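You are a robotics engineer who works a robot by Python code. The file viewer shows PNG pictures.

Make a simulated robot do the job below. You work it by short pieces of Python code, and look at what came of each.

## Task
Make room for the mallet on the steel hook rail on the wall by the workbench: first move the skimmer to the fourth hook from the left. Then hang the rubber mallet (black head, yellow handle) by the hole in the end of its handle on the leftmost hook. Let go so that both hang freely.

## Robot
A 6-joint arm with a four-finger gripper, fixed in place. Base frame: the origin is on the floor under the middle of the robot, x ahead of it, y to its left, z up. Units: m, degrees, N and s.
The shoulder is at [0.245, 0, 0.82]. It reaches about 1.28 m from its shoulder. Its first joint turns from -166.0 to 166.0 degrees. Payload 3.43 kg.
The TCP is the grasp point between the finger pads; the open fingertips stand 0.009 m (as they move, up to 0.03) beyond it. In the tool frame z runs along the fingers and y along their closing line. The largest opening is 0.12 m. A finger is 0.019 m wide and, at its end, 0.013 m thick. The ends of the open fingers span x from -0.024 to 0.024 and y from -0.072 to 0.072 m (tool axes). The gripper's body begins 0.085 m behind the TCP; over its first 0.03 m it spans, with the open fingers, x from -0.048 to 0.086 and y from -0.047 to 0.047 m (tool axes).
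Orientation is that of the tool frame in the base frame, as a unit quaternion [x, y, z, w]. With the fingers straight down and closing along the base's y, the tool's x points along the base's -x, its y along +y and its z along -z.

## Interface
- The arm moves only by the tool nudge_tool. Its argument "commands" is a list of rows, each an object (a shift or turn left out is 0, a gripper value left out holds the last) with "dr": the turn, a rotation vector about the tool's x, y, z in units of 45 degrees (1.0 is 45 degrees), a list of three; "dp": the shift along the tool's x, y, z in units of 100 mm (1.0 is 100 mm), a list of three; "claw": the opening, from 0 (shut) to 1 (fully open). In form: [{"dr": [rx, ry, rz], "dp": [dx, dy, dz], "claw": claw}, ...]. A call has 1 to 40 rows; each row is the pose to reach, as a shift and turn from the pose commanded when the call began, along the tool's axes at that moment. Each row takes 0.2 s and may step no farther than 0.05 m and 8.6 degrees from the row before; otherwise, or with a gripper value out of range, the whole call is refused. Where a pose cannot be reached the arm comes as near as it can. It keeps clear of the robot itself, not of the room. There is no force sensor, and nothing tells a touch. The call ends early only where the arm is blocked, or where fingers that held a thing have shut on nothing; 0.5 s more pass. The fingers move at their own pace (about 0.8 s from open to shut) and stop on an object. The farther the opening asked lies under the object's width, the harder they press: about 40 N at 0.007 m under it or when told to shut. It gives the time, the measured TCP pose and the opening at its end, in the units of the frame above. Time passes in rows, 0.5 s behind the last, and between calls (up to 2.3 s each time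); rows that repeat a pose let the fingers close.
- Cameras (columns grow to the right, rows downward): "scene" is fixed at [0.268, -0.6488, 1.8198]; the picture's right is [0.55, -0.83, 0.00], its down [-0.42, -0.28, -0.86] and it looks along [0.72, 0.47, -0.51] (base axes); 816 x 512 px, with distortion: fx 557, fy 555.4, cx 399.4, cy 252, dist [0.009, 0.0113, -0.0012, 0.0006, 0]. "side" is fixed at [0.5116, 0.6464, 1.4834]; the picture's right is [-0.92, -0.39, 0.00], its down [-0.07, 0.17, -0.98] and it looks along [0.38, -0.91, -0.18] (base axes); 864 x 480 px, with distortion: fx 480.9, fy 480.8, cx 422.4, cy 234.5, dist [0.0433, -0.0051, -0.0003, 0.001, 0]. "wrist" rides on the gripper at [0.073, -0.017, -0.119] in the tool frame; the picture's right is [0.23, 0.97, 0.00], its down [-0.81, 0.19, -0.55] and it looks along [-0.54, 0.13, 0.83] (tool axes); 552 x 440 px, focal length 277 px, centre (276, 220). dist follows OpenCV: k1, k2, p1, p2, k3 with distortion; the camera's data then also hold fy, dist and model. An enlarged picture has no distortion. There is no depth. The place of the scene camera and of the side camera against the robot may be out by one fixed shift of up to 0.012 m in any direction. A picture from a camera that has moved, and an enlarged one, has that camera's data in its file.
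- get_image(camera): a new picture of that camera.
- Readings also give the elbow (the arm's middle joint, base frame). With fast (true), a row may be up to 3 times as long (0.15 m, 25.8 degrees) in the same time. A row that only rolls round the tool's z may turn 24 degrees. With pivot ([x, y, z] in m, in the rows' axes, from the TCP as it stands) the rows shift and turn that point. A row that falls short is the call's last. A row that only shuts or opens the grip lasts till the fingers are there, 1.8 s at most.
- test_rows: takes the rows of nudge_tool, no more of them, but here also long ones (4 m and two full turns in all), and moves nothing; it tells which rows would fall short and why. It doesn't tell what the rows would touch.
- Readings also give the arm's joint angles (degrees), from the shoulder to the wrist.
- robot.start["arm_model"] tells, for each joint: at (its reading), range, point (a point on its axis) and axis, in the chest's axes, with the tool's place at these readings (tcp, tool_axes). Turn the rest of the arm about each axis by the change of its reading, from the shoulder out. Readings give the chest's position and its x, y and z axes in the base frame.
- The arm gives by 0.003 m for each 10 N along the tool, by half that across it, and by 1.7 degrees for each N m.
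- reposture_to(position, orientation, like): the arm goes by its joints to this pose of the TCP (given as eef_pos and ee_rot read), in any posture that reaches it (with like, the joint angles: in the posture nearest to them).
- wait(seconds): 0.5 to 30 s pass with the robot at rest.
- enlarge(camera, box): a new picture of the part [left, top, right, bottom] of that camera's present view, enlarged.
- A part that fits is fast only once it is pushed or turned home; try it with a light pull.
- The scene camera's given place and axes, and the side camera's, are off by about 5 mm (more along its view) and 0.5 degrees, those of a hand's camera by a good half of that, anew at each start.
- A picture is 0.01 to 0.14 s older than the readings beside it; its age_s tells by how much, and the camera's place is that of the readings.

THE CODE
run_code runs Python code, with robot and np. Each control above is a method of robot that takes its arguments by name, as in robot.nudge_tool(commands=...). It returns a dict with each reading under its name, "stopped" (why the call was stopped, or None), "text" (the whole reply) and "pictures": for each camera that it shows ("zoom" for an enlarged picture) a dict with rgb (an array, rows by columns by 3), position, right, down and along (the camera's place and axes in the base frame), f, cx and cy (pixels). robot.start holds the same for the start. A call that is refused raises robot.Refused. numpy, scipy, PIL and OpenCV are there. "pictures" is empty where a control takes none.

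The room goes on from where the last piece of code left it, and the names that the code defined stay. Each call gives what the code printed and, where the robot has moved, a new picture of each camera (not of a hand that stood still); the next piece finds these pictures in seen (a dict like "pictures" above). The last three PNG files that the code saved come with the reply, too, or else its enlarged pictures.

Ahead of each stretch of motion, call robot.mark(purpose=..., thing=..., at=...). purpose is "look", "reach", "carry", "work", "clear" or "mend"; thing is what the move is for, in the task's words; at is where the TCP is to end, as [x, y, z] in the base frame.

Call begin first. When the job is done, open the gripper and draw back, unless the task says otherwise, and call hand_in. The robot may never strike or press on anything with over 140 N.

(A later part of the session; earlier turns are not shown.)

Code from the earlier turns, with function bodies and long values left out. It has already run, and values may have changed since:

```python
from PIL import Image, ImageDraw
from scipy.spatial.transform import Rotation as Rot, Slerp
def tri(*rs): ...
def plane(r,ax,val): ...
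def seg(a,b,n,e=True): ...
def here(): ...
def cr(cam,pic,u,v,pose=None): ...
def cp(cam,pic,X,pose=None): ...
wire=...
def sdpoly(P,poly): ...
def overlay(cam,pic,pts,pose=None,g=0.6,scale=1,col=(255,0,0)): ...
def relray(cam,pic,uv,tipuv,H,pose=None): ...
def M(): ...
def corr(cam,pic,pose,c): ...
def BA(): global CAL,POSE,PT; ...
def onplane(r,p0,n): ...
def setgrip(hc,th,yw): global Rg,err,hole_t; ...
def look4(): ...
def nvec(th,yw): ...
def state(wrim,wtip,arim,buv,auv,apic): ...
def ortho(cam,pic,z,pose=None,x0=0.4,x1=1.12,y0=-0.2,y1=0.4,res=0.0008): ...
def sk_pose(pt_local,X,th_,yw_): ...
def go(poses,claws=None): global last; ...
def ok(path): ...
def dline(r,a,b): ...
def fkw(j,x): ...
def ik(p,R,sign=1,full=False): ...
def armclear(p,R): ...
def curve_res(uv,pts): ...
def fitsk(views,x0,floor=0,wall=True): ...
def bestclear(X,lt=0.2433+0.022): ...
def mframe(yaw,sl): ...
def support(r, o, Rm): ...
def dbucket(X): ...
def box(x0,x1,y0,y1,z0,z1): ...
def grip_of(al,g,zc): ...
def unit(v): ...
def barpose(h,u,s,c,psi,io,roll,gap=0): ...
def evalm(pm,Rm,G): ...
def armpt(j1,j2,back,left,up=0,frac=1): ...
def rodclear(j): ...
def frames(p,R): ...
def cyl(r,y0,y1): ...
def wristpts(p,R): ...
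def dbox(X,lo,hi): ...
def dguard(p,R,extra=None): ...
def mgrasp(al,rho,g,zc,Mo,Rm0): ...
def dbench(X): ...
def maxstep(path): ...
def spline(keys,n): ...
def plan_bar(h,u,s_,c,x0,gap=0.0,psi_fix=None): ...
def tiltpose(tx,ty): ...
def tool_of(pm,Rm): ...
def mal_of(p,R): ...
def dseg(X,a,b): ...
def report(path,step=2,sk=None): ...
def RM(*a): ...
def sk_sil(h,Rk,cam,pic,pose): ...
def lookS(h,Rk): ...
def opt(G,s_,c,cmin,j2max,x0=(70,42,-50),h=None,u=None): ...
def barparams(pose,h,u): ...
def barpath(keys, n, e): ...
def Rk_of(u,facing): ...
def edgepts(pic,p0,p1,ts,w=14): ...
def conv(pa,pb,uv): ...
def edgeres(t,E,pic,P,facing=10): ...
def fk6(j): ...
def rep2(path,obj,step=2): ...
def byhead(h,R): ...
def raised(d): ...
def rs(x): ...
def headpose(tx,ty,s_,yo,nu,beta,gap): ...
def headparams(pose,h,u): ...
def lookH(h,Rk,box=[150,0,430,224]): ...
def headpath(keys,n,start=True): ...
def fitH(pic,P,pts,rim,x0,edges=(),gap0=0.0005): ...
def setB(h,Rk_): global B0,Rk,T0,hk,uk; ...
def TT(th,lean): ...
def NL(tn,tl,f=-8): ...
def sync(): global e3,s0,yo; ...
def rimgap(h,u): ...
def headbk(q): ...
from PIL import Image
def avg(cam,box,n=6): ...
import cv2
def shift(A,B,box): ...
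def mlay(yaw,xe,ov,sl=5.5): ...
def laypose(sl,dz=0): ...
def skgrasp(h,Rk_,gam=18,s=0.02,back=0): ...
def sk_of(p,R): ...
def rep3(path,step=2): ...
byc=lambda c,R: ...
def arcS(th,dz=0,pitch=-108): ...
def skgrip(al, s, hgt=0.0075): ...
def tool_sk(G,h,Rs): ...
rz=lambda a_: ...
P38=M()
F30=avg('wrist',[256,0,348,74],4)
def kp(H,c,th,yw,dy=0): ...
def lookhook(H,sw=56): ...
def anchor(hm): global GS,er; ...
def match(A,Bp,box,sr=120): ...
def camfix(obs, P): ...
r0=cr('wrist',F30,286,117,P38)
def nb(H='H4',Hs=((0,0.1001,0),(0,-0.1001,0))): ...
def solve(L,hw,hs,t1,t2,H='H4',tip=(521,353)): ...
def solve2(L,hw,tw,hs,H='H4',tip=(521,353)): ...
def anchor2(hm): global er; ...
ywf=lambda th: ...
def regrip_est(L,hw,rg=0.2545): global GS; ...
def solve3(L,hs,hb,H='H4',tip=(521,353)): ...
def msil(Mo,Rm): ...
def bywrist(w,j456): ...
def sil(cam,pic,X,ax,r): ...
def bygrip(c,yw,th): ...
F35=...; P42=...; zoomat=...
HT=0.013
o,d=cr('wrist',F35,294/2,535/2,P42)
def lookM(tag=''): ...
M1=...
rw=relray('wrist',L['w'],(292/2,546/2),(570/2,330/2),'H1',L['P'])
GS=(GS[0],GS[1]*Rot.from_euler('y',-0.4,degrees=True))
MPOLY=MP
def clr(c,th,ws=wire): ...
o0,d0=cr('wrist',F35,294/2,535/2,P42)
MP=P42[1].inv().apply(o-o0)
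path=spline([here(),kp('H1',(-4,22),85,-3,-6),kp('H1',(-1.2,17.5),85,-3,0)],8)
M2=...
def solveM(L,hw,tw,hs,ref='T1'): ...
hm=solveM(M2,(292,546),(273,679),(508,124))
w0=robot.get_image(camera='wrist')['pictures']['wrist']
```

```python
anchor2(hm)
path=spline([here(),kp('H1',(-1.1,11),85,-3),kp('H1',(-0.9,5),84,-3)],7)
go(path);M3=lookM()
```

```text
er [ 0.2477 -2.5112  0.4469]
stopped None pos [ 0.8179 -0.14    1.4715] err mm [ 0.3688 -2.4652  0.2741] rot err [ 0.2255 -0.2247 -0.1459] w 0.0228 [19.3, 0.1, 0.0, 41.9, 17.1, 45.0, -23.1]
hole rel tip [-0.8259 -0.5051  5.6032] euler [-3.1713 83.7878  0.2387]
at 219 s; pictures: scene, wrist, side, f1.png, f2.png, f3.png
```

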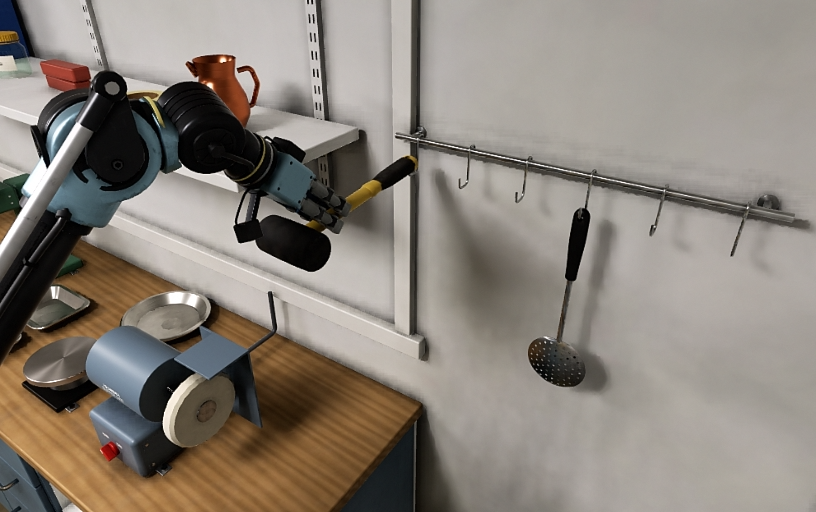

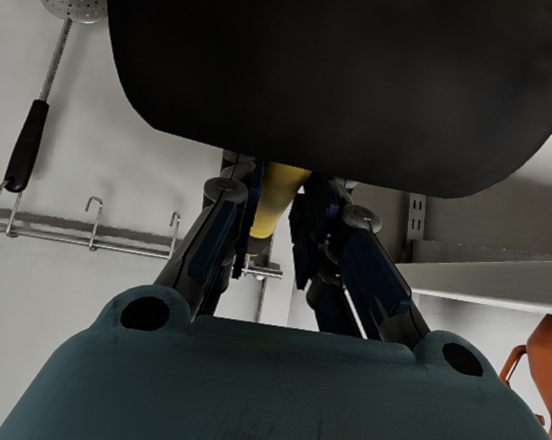

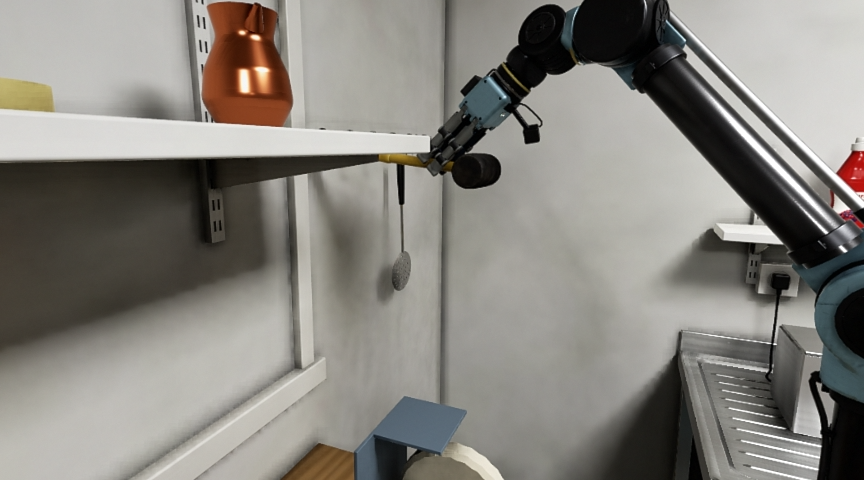

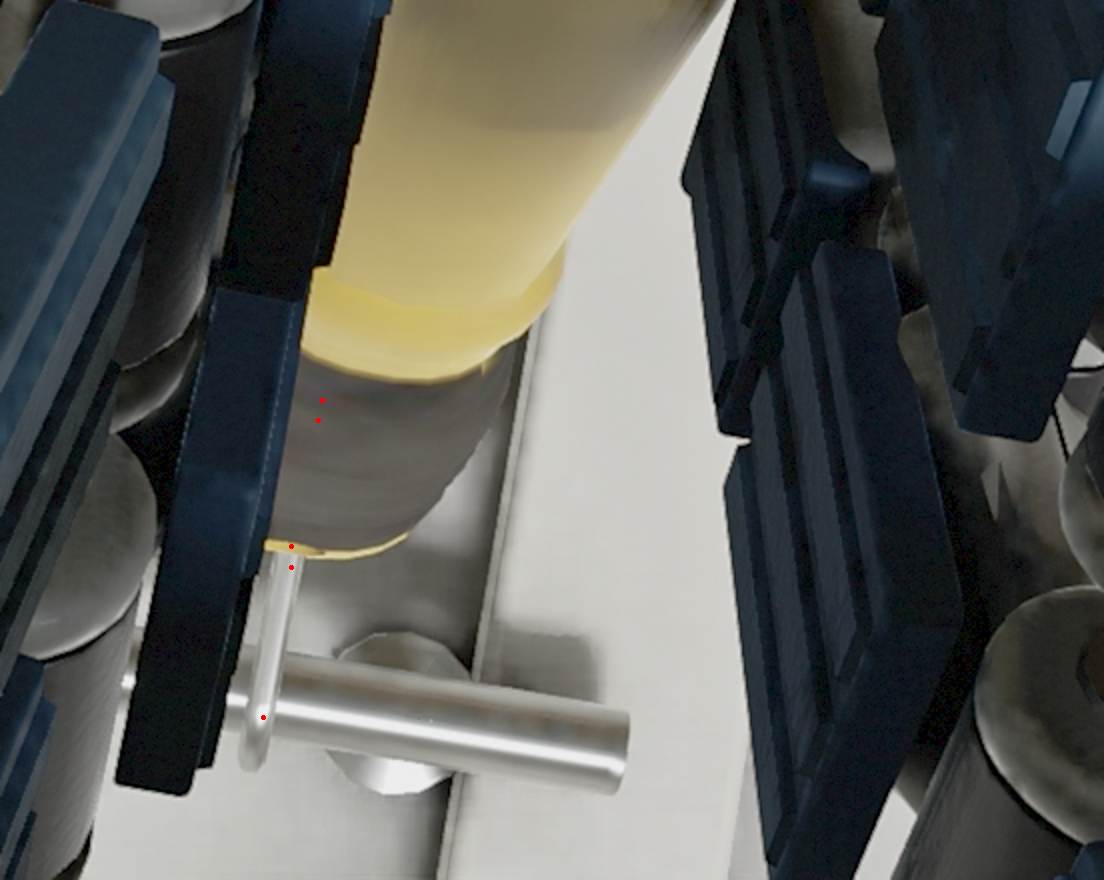

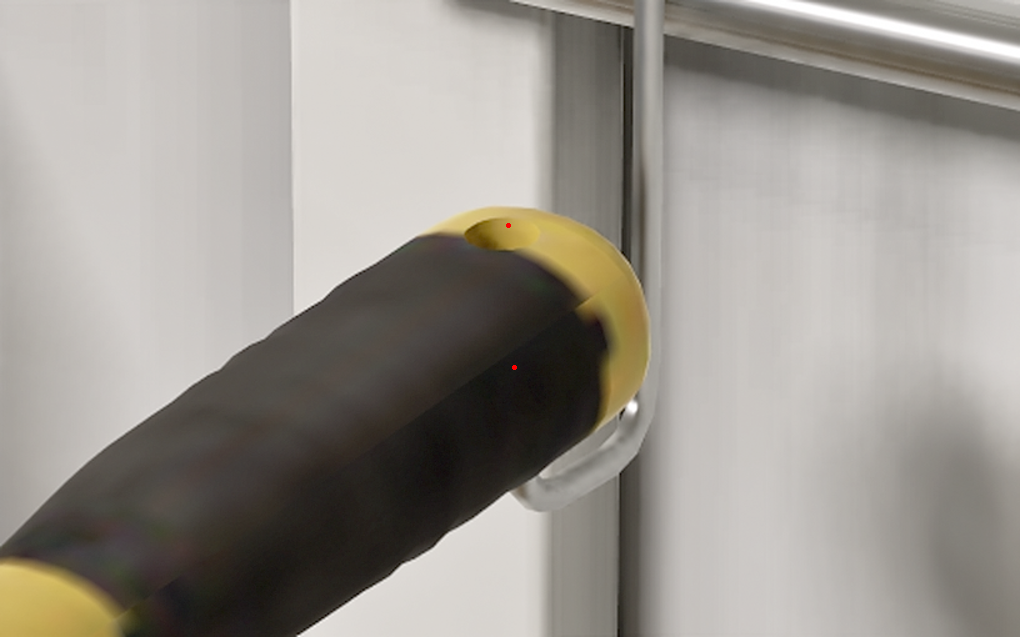

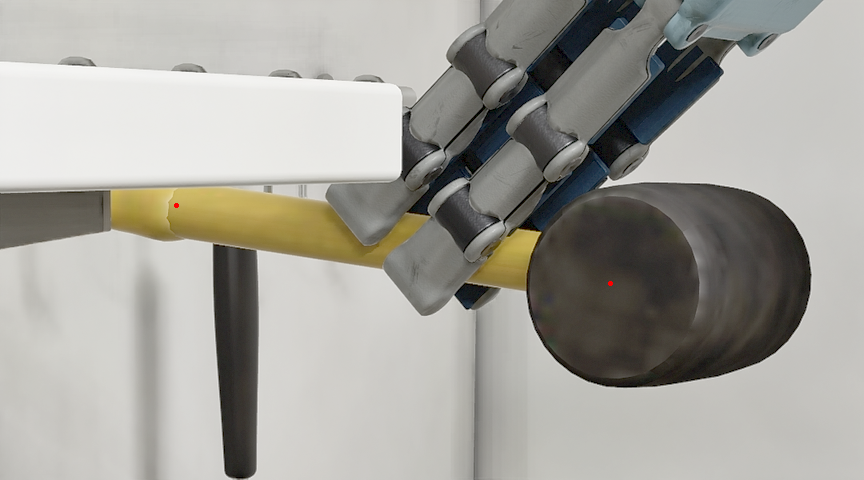

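```python
hm=solveM(M3,(292,548),(252,771),(502,234));regrip_est(M3,(292,548),0.3439);anchor2(hm)
def lookM(wb=[205,215,315,303]):
    P=M();w=avg('wrist',wb,3);a=zoomat('scene',PT['H1']+[0,0,-0.004],70)
    h,Rs=sk_of(*P);b=zoomat('side',h+Rs.apply([0,0,-0.15]),200)
    pts=[PT['H1'],h+Rs.apply([-HT,0,0])]
    print('hole rel tip',(h-PT['H1'])*1000,'euler',Rs.as_euler('ZYZ',degrees=True),'pred px',cp('wrist',w,pts[1],P)*2)
    overlay('wrist',w,pts+[PT['T1']],P,g=0.5,scale=2).save('f1.png');overlay('scene',a,pts,None,g=0.6,scale=1.25).save('f2.png');overlay('side',b,[h+Rs.apply([0,0.049,-0.2775]),h+Rs.apply([0,0,-0.11])],None,g=0.5,scale=1).save('f3.png')
    return dict(w=w,a=a,b=b,P=P)
M3b=lookM()
path=spline([here(),kp('H1',(-0.7,1),81.5,-3),kp('H1',(-0.5,-2.7),76,-3)],8)
go(path);M4=lookM()
def inhand(A,Bq):
    f_=lambda q:np.clip(q['rgb'][:,:,0].astype(np.float32)-q['rgb'][:,:,2],0,None)/(q['rgb'][:,:,0].astype(np.float32)+8)
    a_,b_=[cv2.GaussianBlur(np.clip(f_(q['w']),0.3,0.7),(0,0),1)[30:135,235:370] for q in (A,Bq)]
    W_=np.eye(2,3,dtype=np.float32);cc,W_=cv2.findTransformECC(np.ascontiguousarray(a_),np.ascontiguousarray(b_),W_,cv2.MOTION_TRANSLATION,(3,100,1e-5));return W_[:,2]*2,cc
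print('flare shift px',inhand(M3b,M4))
```

```text
hole [-1.3668  0.0714  4.7817] [0.14 0.14] range 0.34331847047758873
er [-0.2299 -2.4849 -0.0105]
hole rel tip [-0.8159 -0.4609  5.8426] euler [-3.1713 83.7878  0.2387] pred px [442. 398.]
stopped None pos [ 0.8206 -0.1395  1.4356] err mm [-0.5484 -1.7497  0.8001] rot err [ 0.0476  0.1869 -0.3312] w 0.0228 [19.8, -7.9, 0.0, 52.0, 22.2, 38.1, -27.4]
hole rel tip [-0.7677 -0.4802 -2.5679] euler [-3.3404 76.1893  0.0384] pred px [442. 398.]
flare shift px (array([-0.0171,  1.0349], dtype=float32), 0.9924824358252852)
at 221 s; pictures: scene, wrist, side, f1.png, f2.png, f3.png
```

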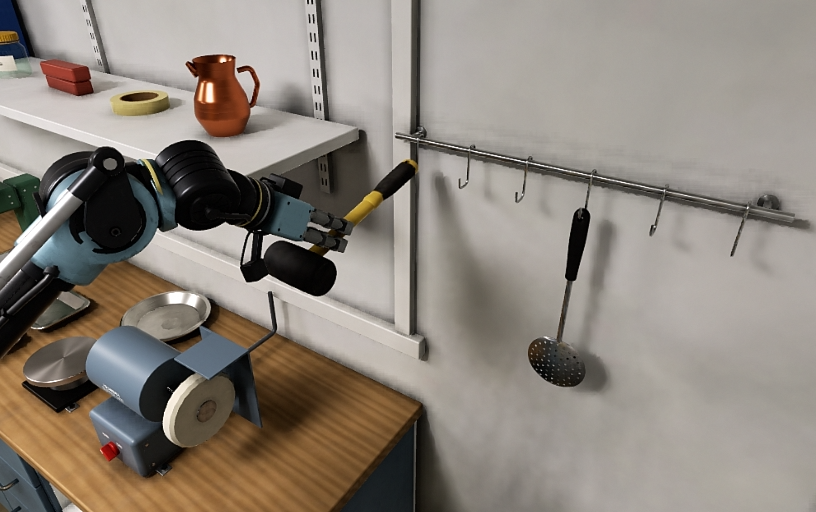

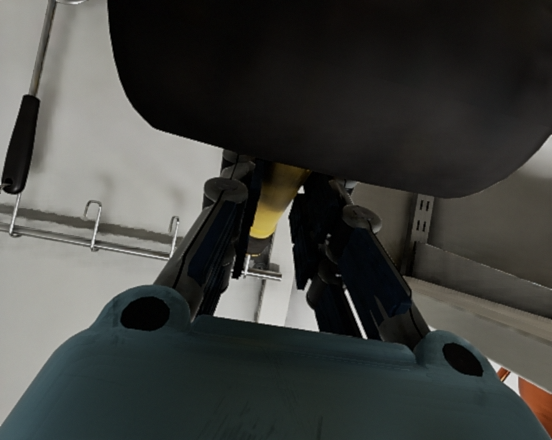

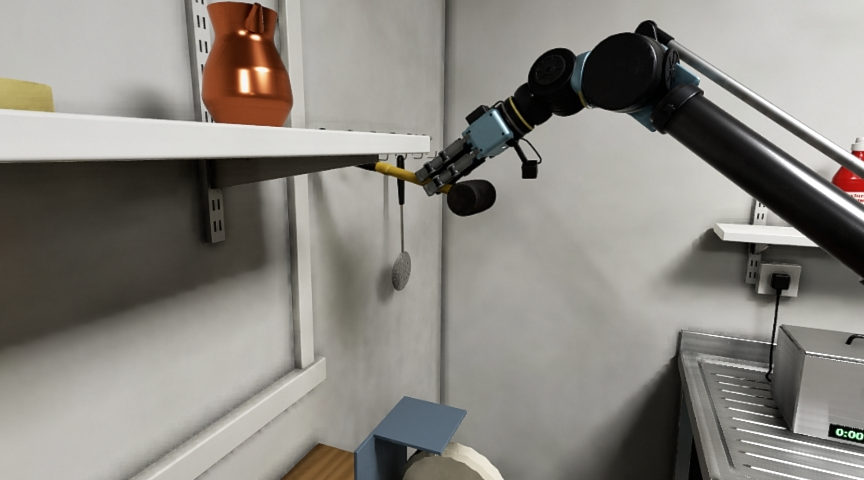

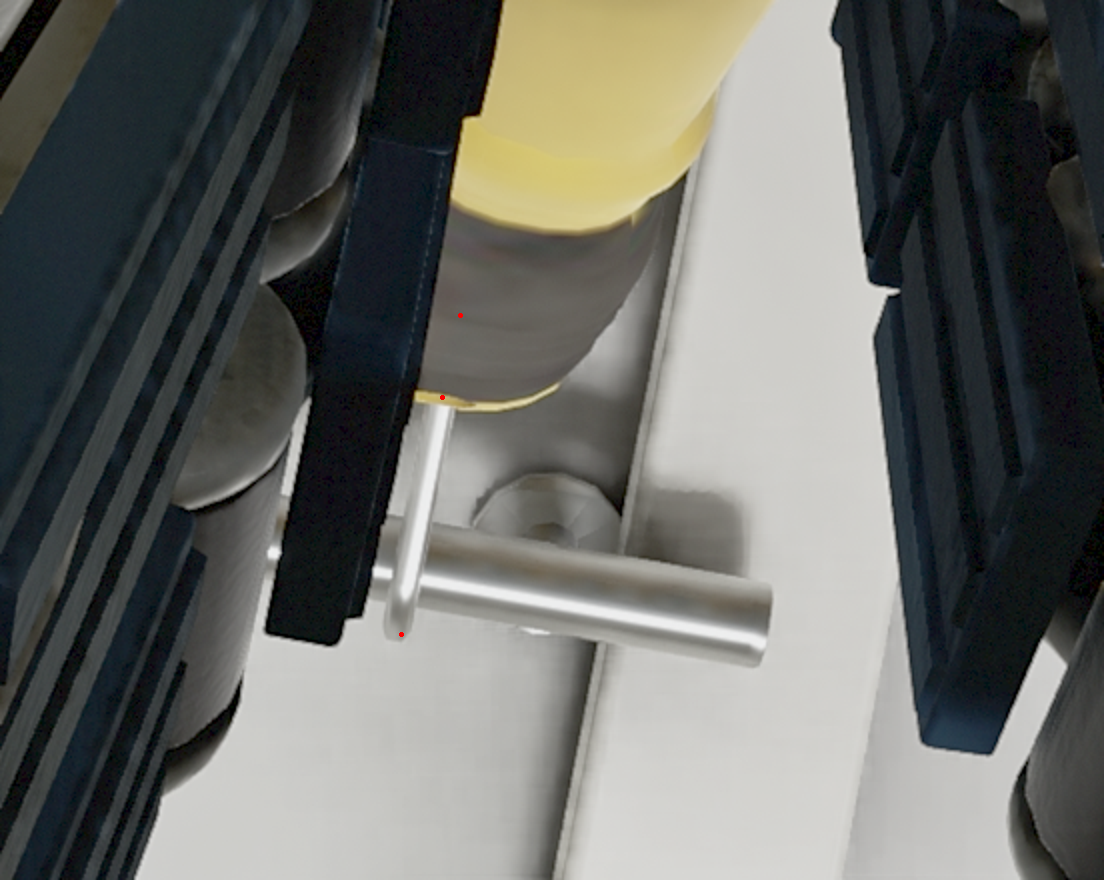

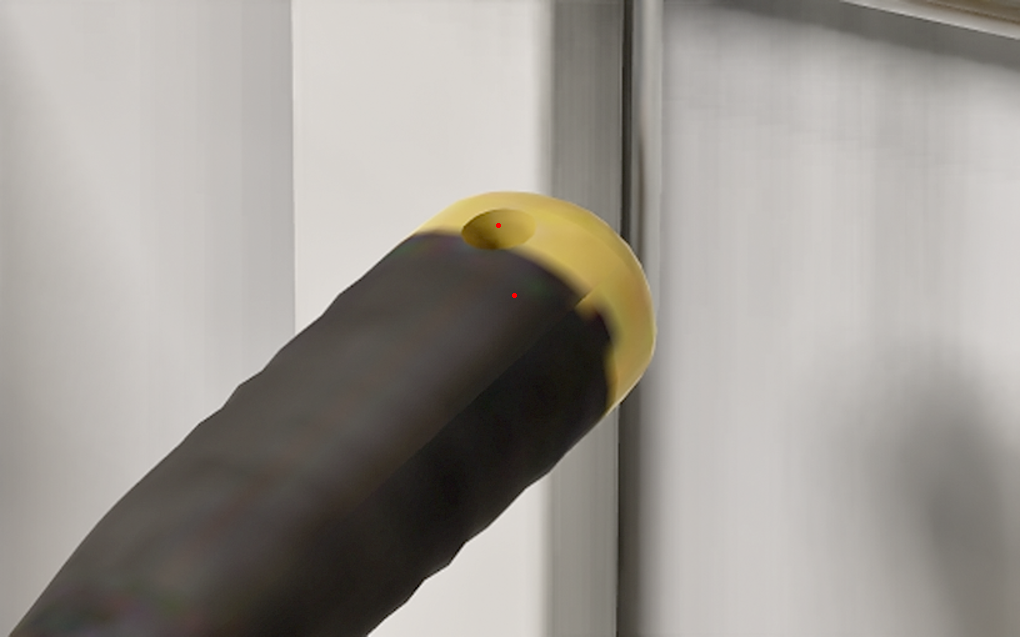

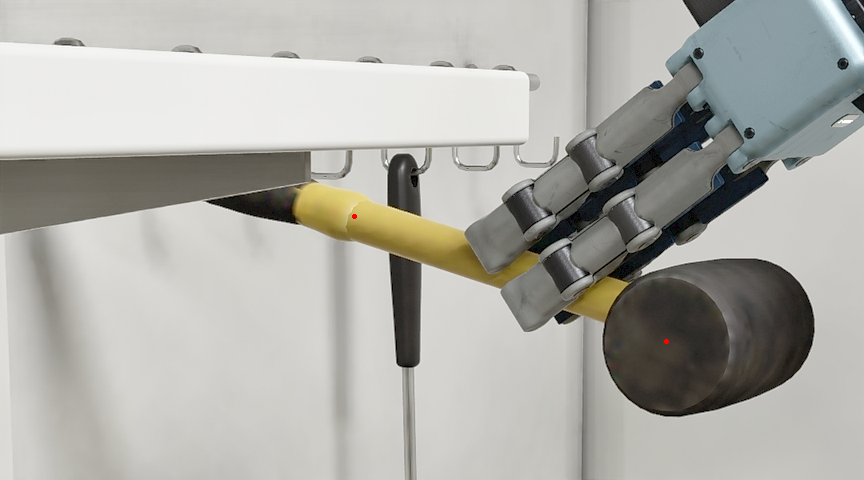

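```python
hm=solveM(M4,(442,399),(398,642),(498,229));regrip_est(M4,(442,399),0.3439);anchor2(hm)
for th in (64,60,55,50,45,40,30,20,10,0):
    t=np.radians(th);n=np.array([np.cos(t),-np.sin(t)]);u=np.array([np.sin(t),np.cos(t)]);row=[]
    for s_ in (-9,-6,-3,0,3,6):
        cs_=[np.array([9,-10])+s_*n+k*u for k in np.arange(-11,-2,0.2)];cc=[min(clr(c,th)) for c in cs_];i=np.argmax(cc);row.append('(%4.1f,%5.1f)%4.1f'%(*cs_[i],cc[i]))
    print(th,row)
path=spline([here(),kp('H1',(-0.3,-4.5),72,-3),kp('H1',(0,-5.7),68,-3)],7)
go(path);M5=lookM();print('flare shift px',inhand(M4,M5))
```

```text
hole [-0.2549 -0.1001 -3.3234] [0.16 0.16] range 0.3442524673882508
er [ 0.0265 -2.6085 -0.7529]
64 ['(-0.7, -4.7)-0.1', '( 0.6, -7.4)-0.1', '( 3.4, -9.4)-1.8', '( 5.8,-11.6)-3.1', '( 8.3,-13.7)-4.4', '( 9.5,-16.4)-5.5']
60 ['(-0.5, -5.1)-0.6', '( 1.0, -7.7)-0.6', '( 3.2, -9.9)-1.6', '( 5.7,-11.9)-2.8', '( 8.4,-13.8)-4.0', '(10.1,-16.3)-5.1']
55 ['(-0.6, -5.7)-1.2', '( 1.1, -8.2)-1.2', '( 3.0,-10.5)-1.3', '( 5.7,-12.3)-2.5', '( 8.1,-14.3)-3.7', '(10.6,-16.2)-4.8']
50 ['(-0.5, -6.2)-1.8', '( 1.5, -8.5)-1.8', '( 3.4,-10.8)-1.8', '( 5.6,-12.8)-2.2', '( 8.3,-14.5)-3.3', '(11.2,-16.0)-4.4']
45 ['(-0.3, -6.6)-2.4', '( 1.8, -8.7)-2.4', '( 3.9,-10.8)-2.4', '( 5.6,-13.4)-1.9', '( 8.6,-14.7)-2.8', '(11.4,-16.1)-4.0']
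40 ['(-0.2, -7.0)-2.9', '( 2.1, -8.9)-2.9', '( 4.4,-10.8)-2.9', '( 6.2,-13.4)-2.2', '( 8.7,-15.0)-2.4', '(11.5,-16.3)-3.6']
30 ['( 0.0, -7.6)-4.0', '( 2.6, -9.1)-4.0', '( 5.2,-10.6)-4.0', '( 7.1,-13.3)-2.8', '( 9.1,-15.8)-1.6', '(12.2,-16.5)-2.8']
20 ['(-0.5, -9.7)-5.8', '( 2.4,-10.6)-5.6', '( 5.4,-11.2)-4.9', '( 7.8,-13.2)-3.5', '(10.2,-15.3)-2.0', '(13.0,-16.6)-2.0']
10 ['(-0.3,-11.0)-5.9', '( 2.7,-11.3)-5.7', '( 5.6,-12.0)-5.4', '( 8.5,-12.6)-4.1', '(11.2,-14.7)-2.2', '(14.0,-16.2)-1.3']
0 ['( 0.0,-13.0)-6.0', '( 3.0,-19.8)-5.8', '( 6.0,-19.6)-5.6', '( 9.0,-17.2)-4.7', '(12.0,-15.0)-2.5', '(15.0,-15.8)-0.8']
stopped None pos [ 0.8288 -0.1397  1.4052] err mm [ 0.6339 -1.6954  1.0531] rot err [ 0.1037  0.2764 -0.0278] w 0.0228 [20.2, -13.0, 0.0, 60.0, 30.3, 31.7, -34.3]
hole rel tip [ 0.9023  0.7043 -4.8697] euler [-3.0635 68.2815  0.0958] pred px [442. 399.]
flare shift px (array([-0.6202,  0.98  ], dtype=float32), 0.9948039082463003)
at 223 s; pictures: scene, wrist, side, f1.png, f2.png, f3.png
```

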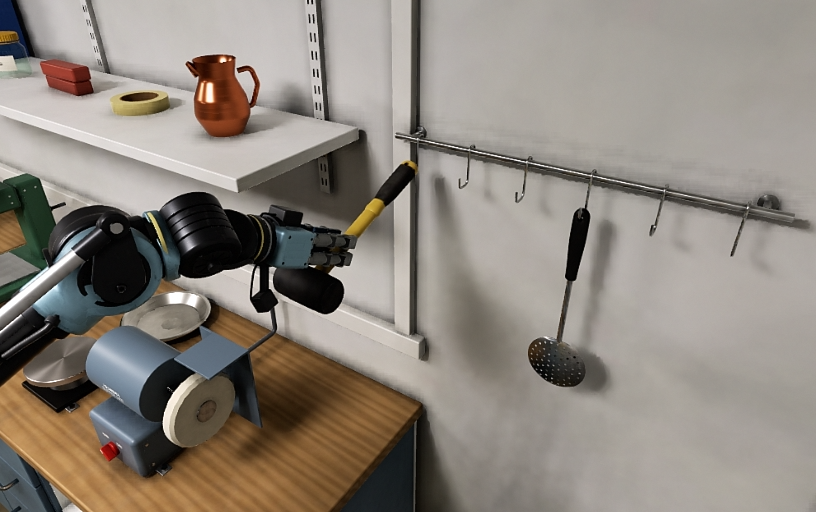

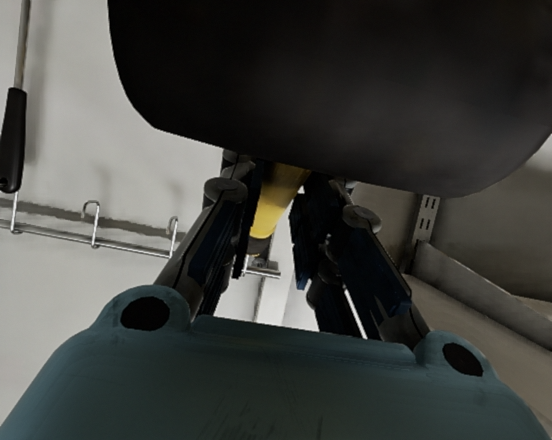

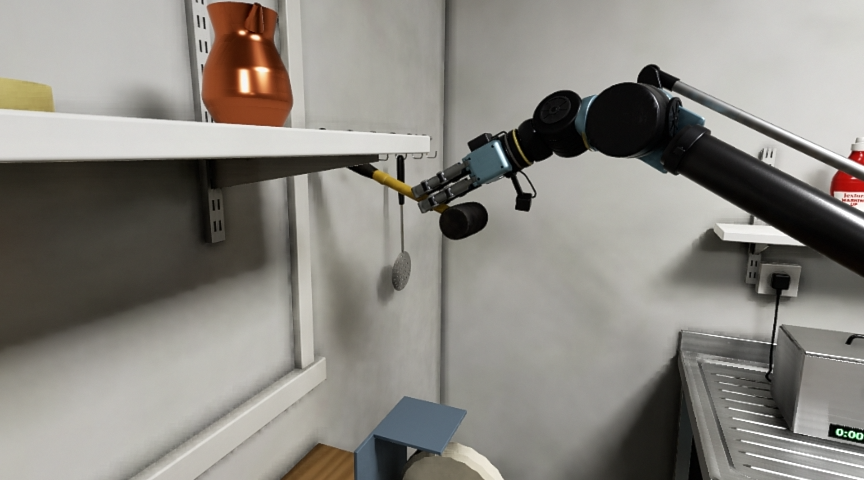

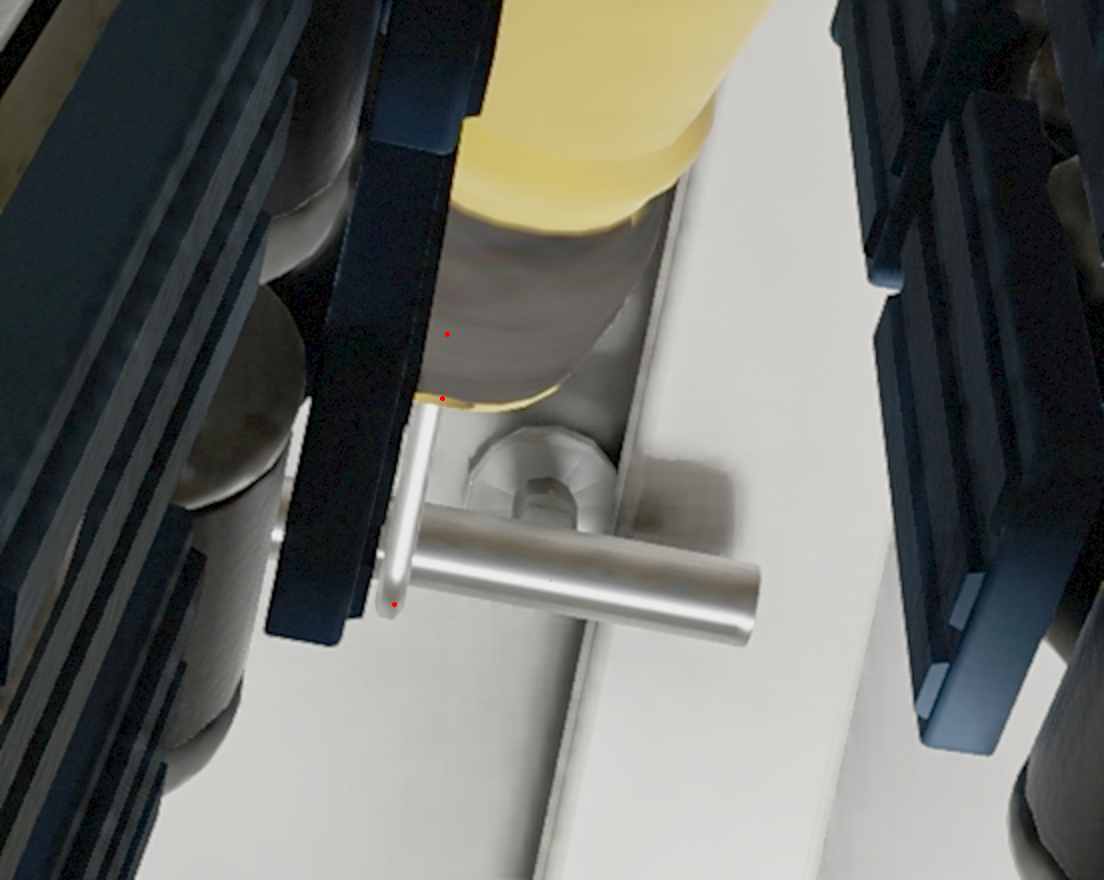

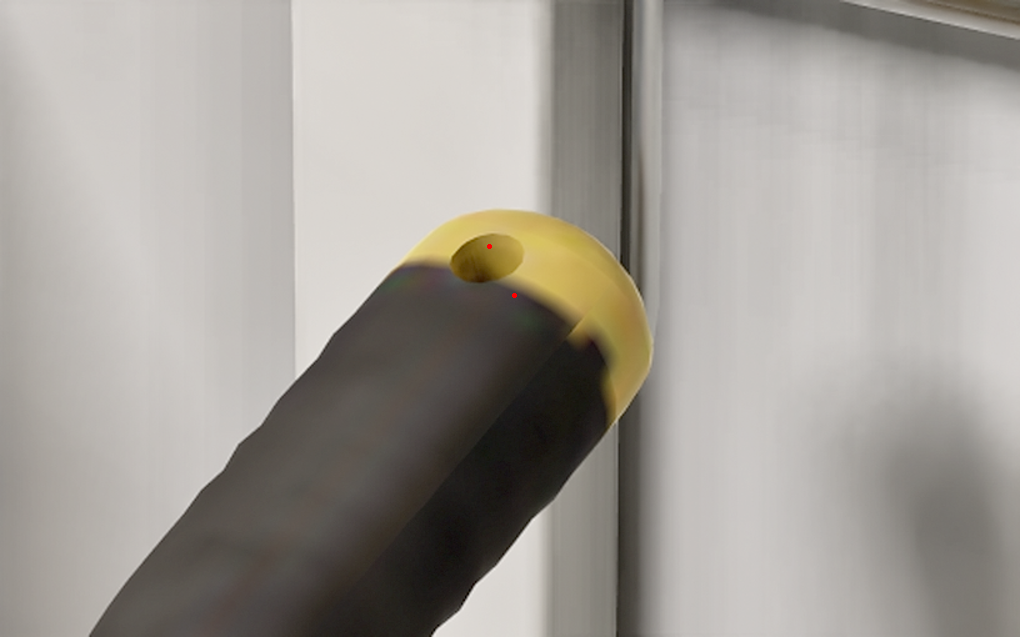

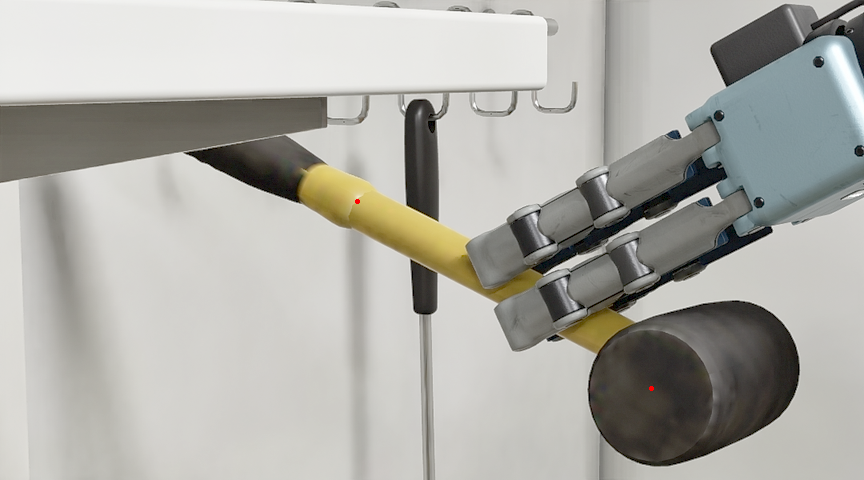

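```python
hm=solveM(M5,(441.5,400.5),(390,618),(487,258));regrip_est(M5,(441.5,400.5),0.3439);anchor2(hm)
c5=(hm-PT['H1'])[[0,2]]*1000;print('visual clearance',clr(c5,68))
go(seg(here(),kp('H1',(0.7,-7.6),64,-3),5));M6=lookM();print('flare shift px',inhand(M5,M6))
```

```text
hole [ 0.9847  1.062  -6.5015] [0.15 0.15] range 0.3434618783035827
er [ 1.0551 -1.523  -1.7397]
visual clearance [np.float64(0.4280397462165695), np.float64(-0.3288097119670419)]
stopped None pos [ 0.8339 -0.1425  1.3898] err mm [ 1.1642 -3.179   0.4634] rot err [-0.152  -0.1404 -0.1134] w 0.0228 [20.5, -15.0, 0.0, 64.1, 35.9, 28.2, -39.5]
hole rel tip [ 0.6029 -1.8356 -4.8982] euler [-3.0427 63.8518 -0.1608] pred px [441.5 400.5]
flare shift px (array([-0.0935,  1.7086], dtype=float32), 0.9984598961136074)
at 224 s; pictures: scene, wrist, side, f1.png, f2.png, f3.png
```

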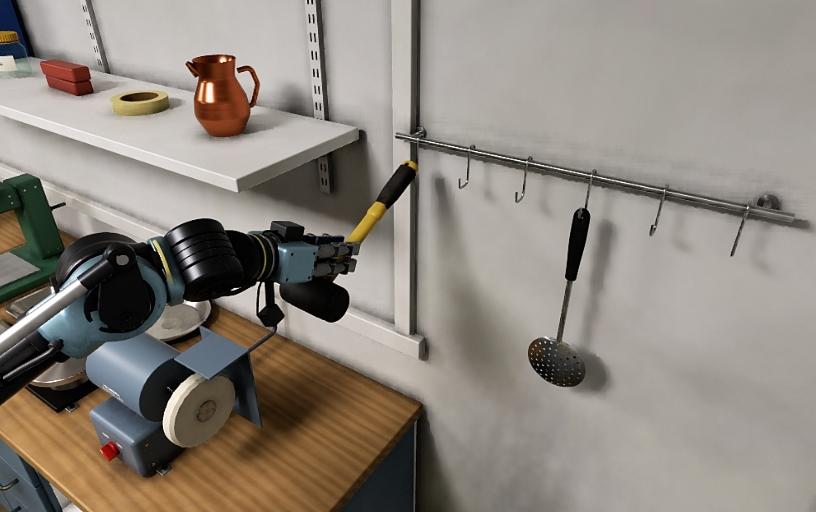

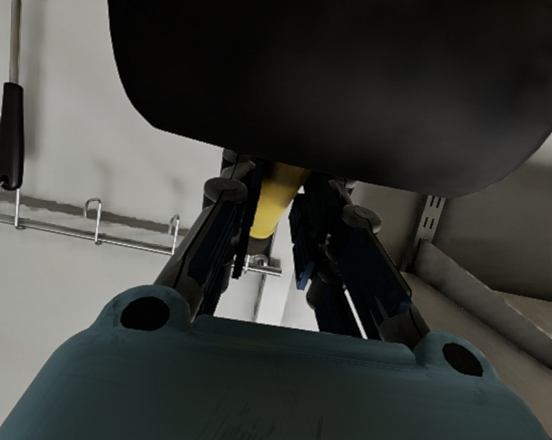

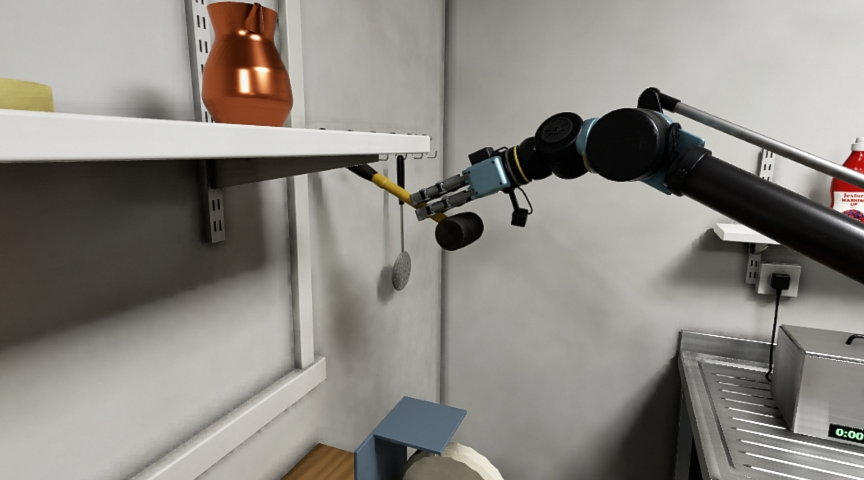

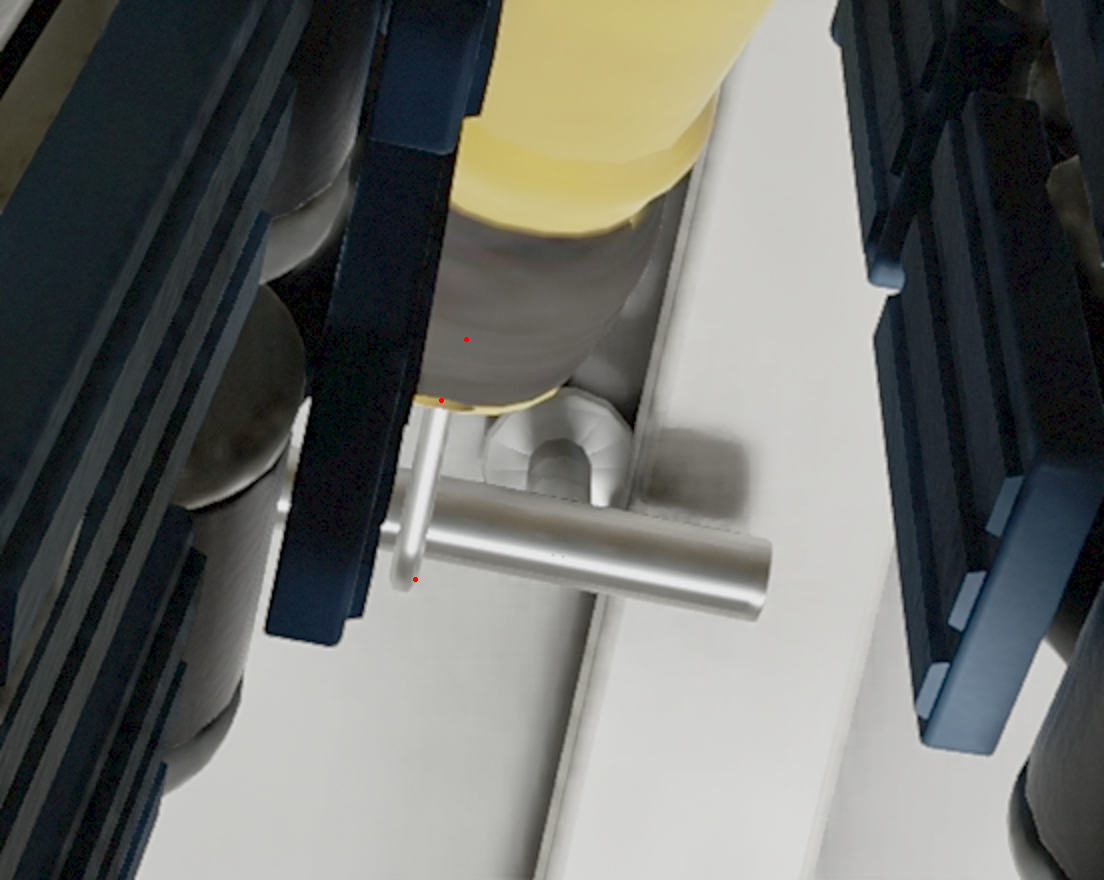

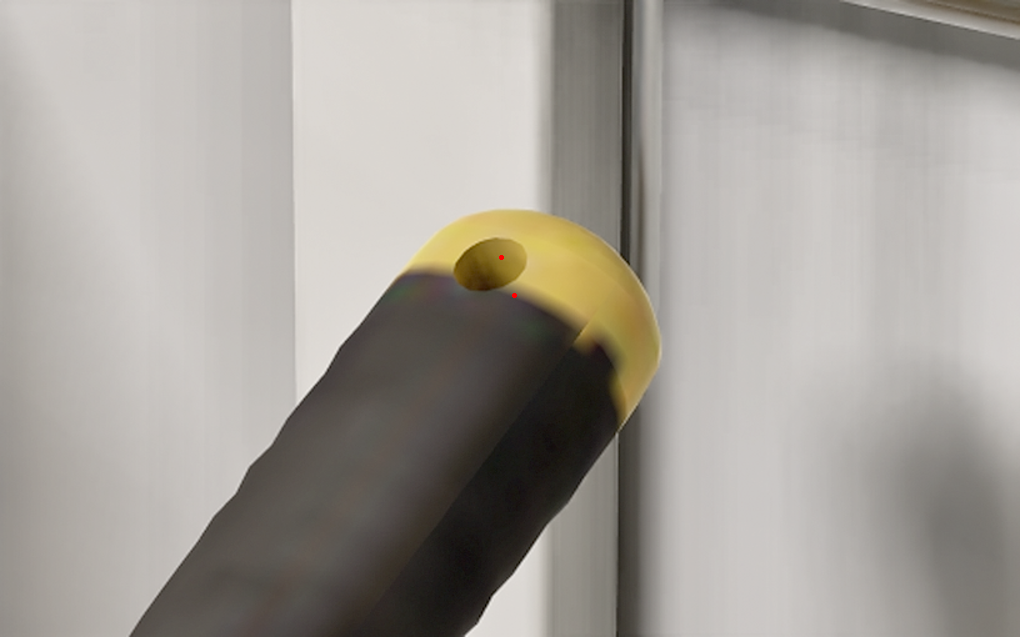

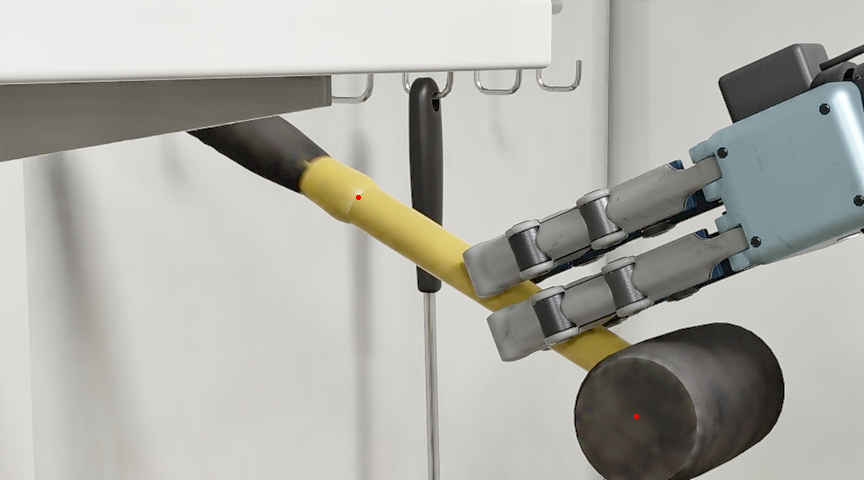

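```python
hm=solveM(M6,(441.5,403),(404,592),(490,264));regrip_est(M6,(441.5,403),0.3437);anchor2(hm)
c5=(hm-PT['H1'])[[0,2]]*1000;print('visual clearance',clr(c5,63.8))
go(seg(here(),kp('H1',(1.2,-8.1),61,-3),5));M7=lookM();print('flare shift px',inhand(M6,M7))
```

```text
hole [ 0.8004 -0.3325 -6.3167] [0.3 0.3] range 0.34354026413876454
er [ 1.436  -1.9159 -0.6806]
visual clearance [np.float64(0.47928563466412344), np.float64(-0.7164370709676549)]
stopped None pos [ 0.8379 -0.1427  1.3793] err mm [ 0.4919 -3.4876  1.7744] rot err [-0.102   0.0601  0.1362] w 0.0228 [20.5, -16.0, 0.0, 66.9, 39.8, 26.0, -42.9]
hole rel tip [ 0.367  -0.968  -5.8282] euler [-2.8058 61.0548 -0.1199] pred px [441.5 403. ]
flare shift px (array([-1.4759,  7.2591], dtype=float32), 0.9982930067330857)
at 226 s; pictures: scene, wrist, side, f1.png, f2.png, f3.png
```

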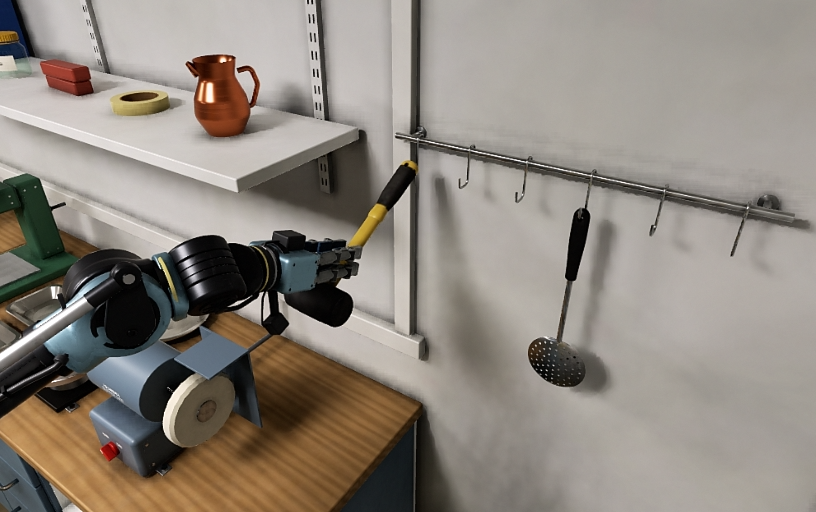

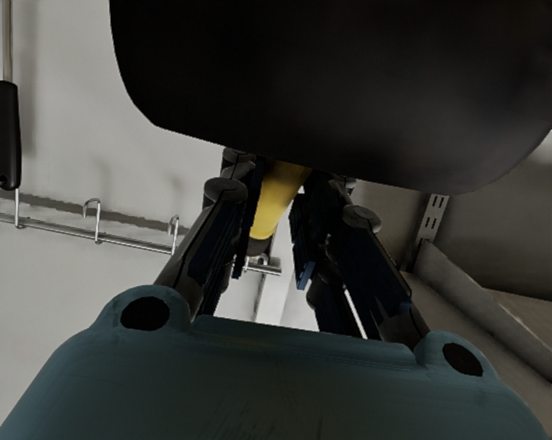

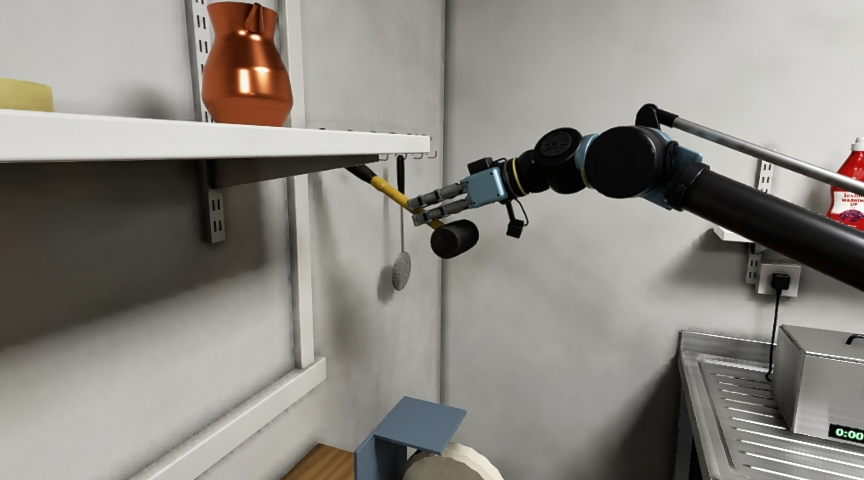

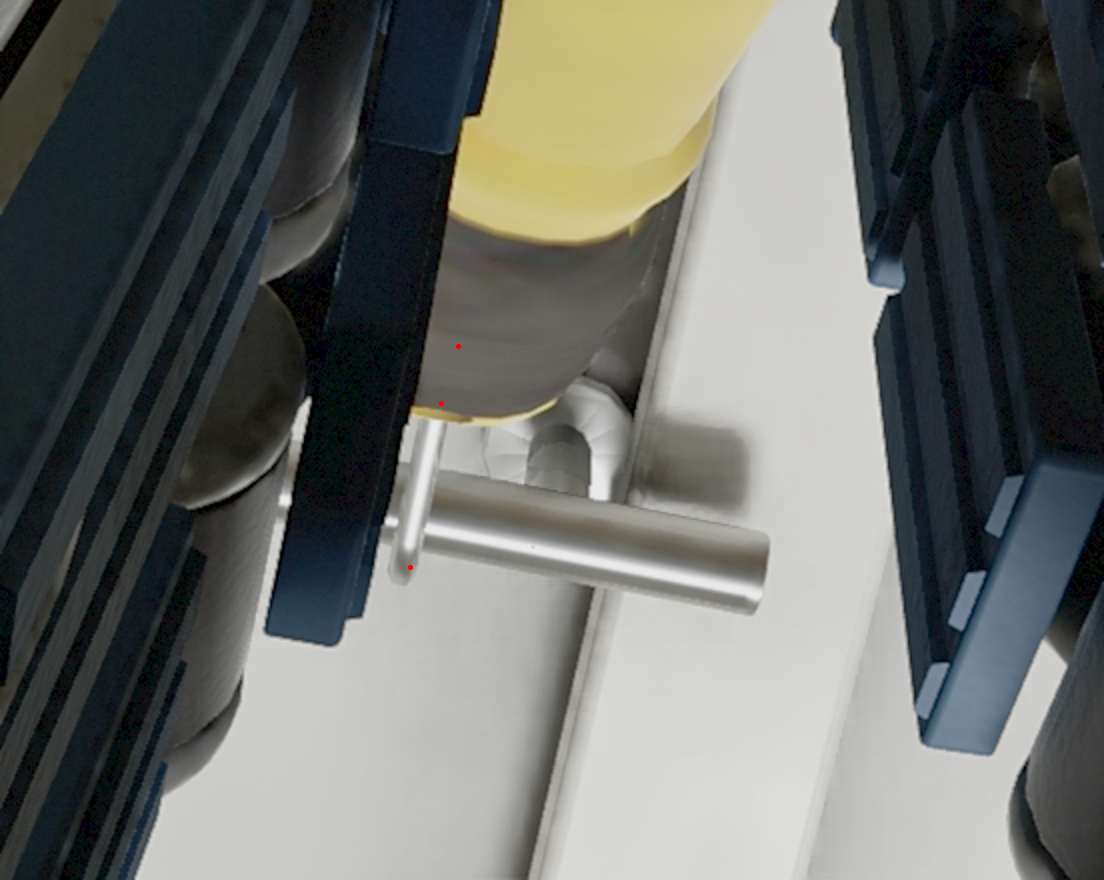

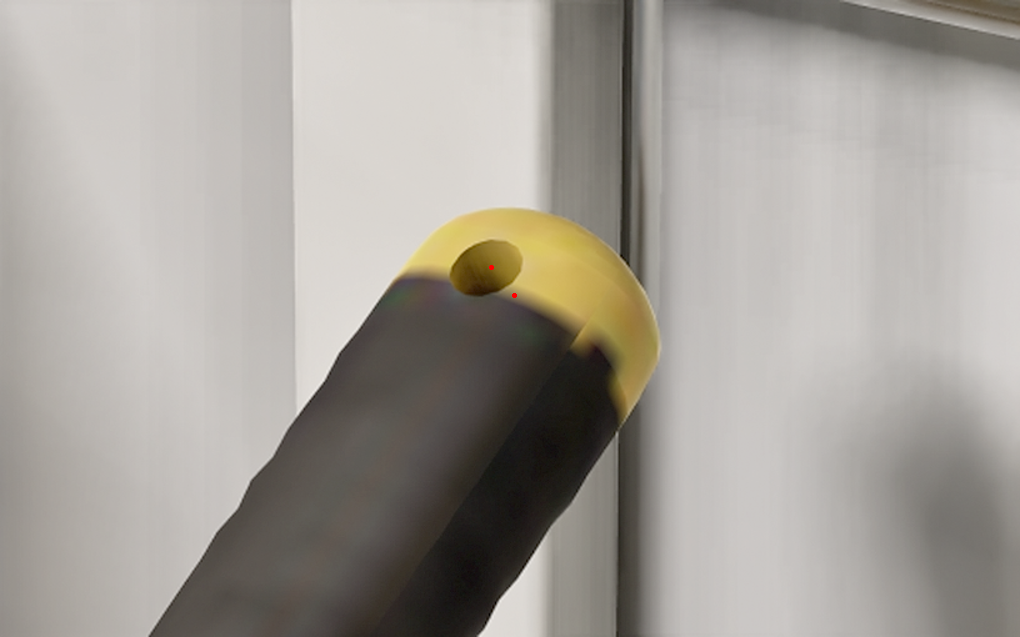

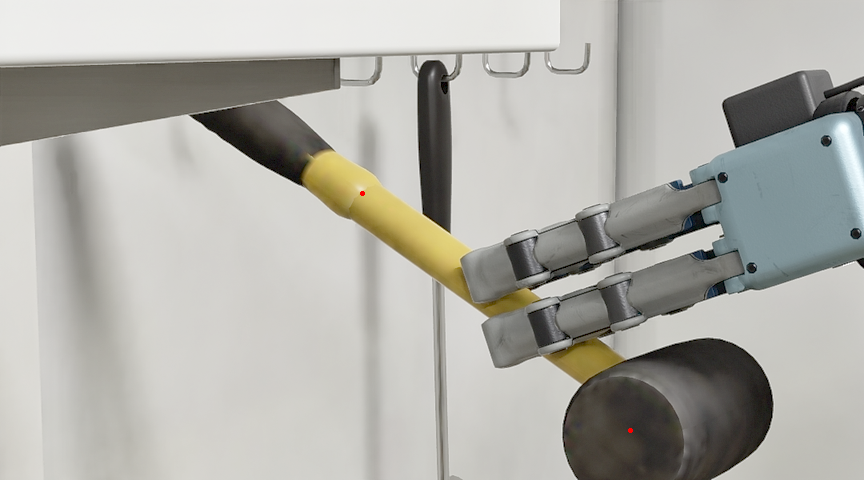

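```python
GS=(GS[0],GS[1]*Rot.from_euler('y',-0.65,degrees=True))
hm=solveM(M7,(439.5,414),(401,586),(486,268))
c5=(hm-PT['H1'])[[0,2]]*1000;print('visual clearance',clr(c5,60.3))
A21=zoomat('scene',PT['H1']+[-0.003,0,0.002],30,4);overlay('scene',A21,[PT['H1']],None,g=0.5,scale=1.25).save('f2.png')
def draw2d(states,name='f1.png'):
    im=Image.new('RGB',(450*len(states),500),'white');d=ImageDraw.Draw(im)
    for k,(c,th) in enumerate(states):
        T=lambda p:(450*k+160+8*p[0],200-8*p[1]);t=np.radians(th);n=np.array([np.cos(t),-np.sin(t)]);u=np.array([np.sin(t),np.cos(t)])
        for w_ in wire: x,y=T(w_);d.ellipse([x-16,y-16,x+16,y+16],fill='gray')
        for q in MPOLY: d.polygon([T(np.array(c)+a_*n+max(b_,-20)*u) for a_,b_ in q],outline='red')
    im.save(name)
draw2d([((0.98,-6.5),68),((0.8,-6.3),63.7),(c5,60.3)])
```

```text
hole [ 1.4425  0.0941 -6.5852] [0.41 0.41] range 0.34413506151342976
visual clearance [np.float64(0.5402988889738505), np.float64(-1.5747609109184406)]
at 226 s; pictures: f2.png, f1.png
```

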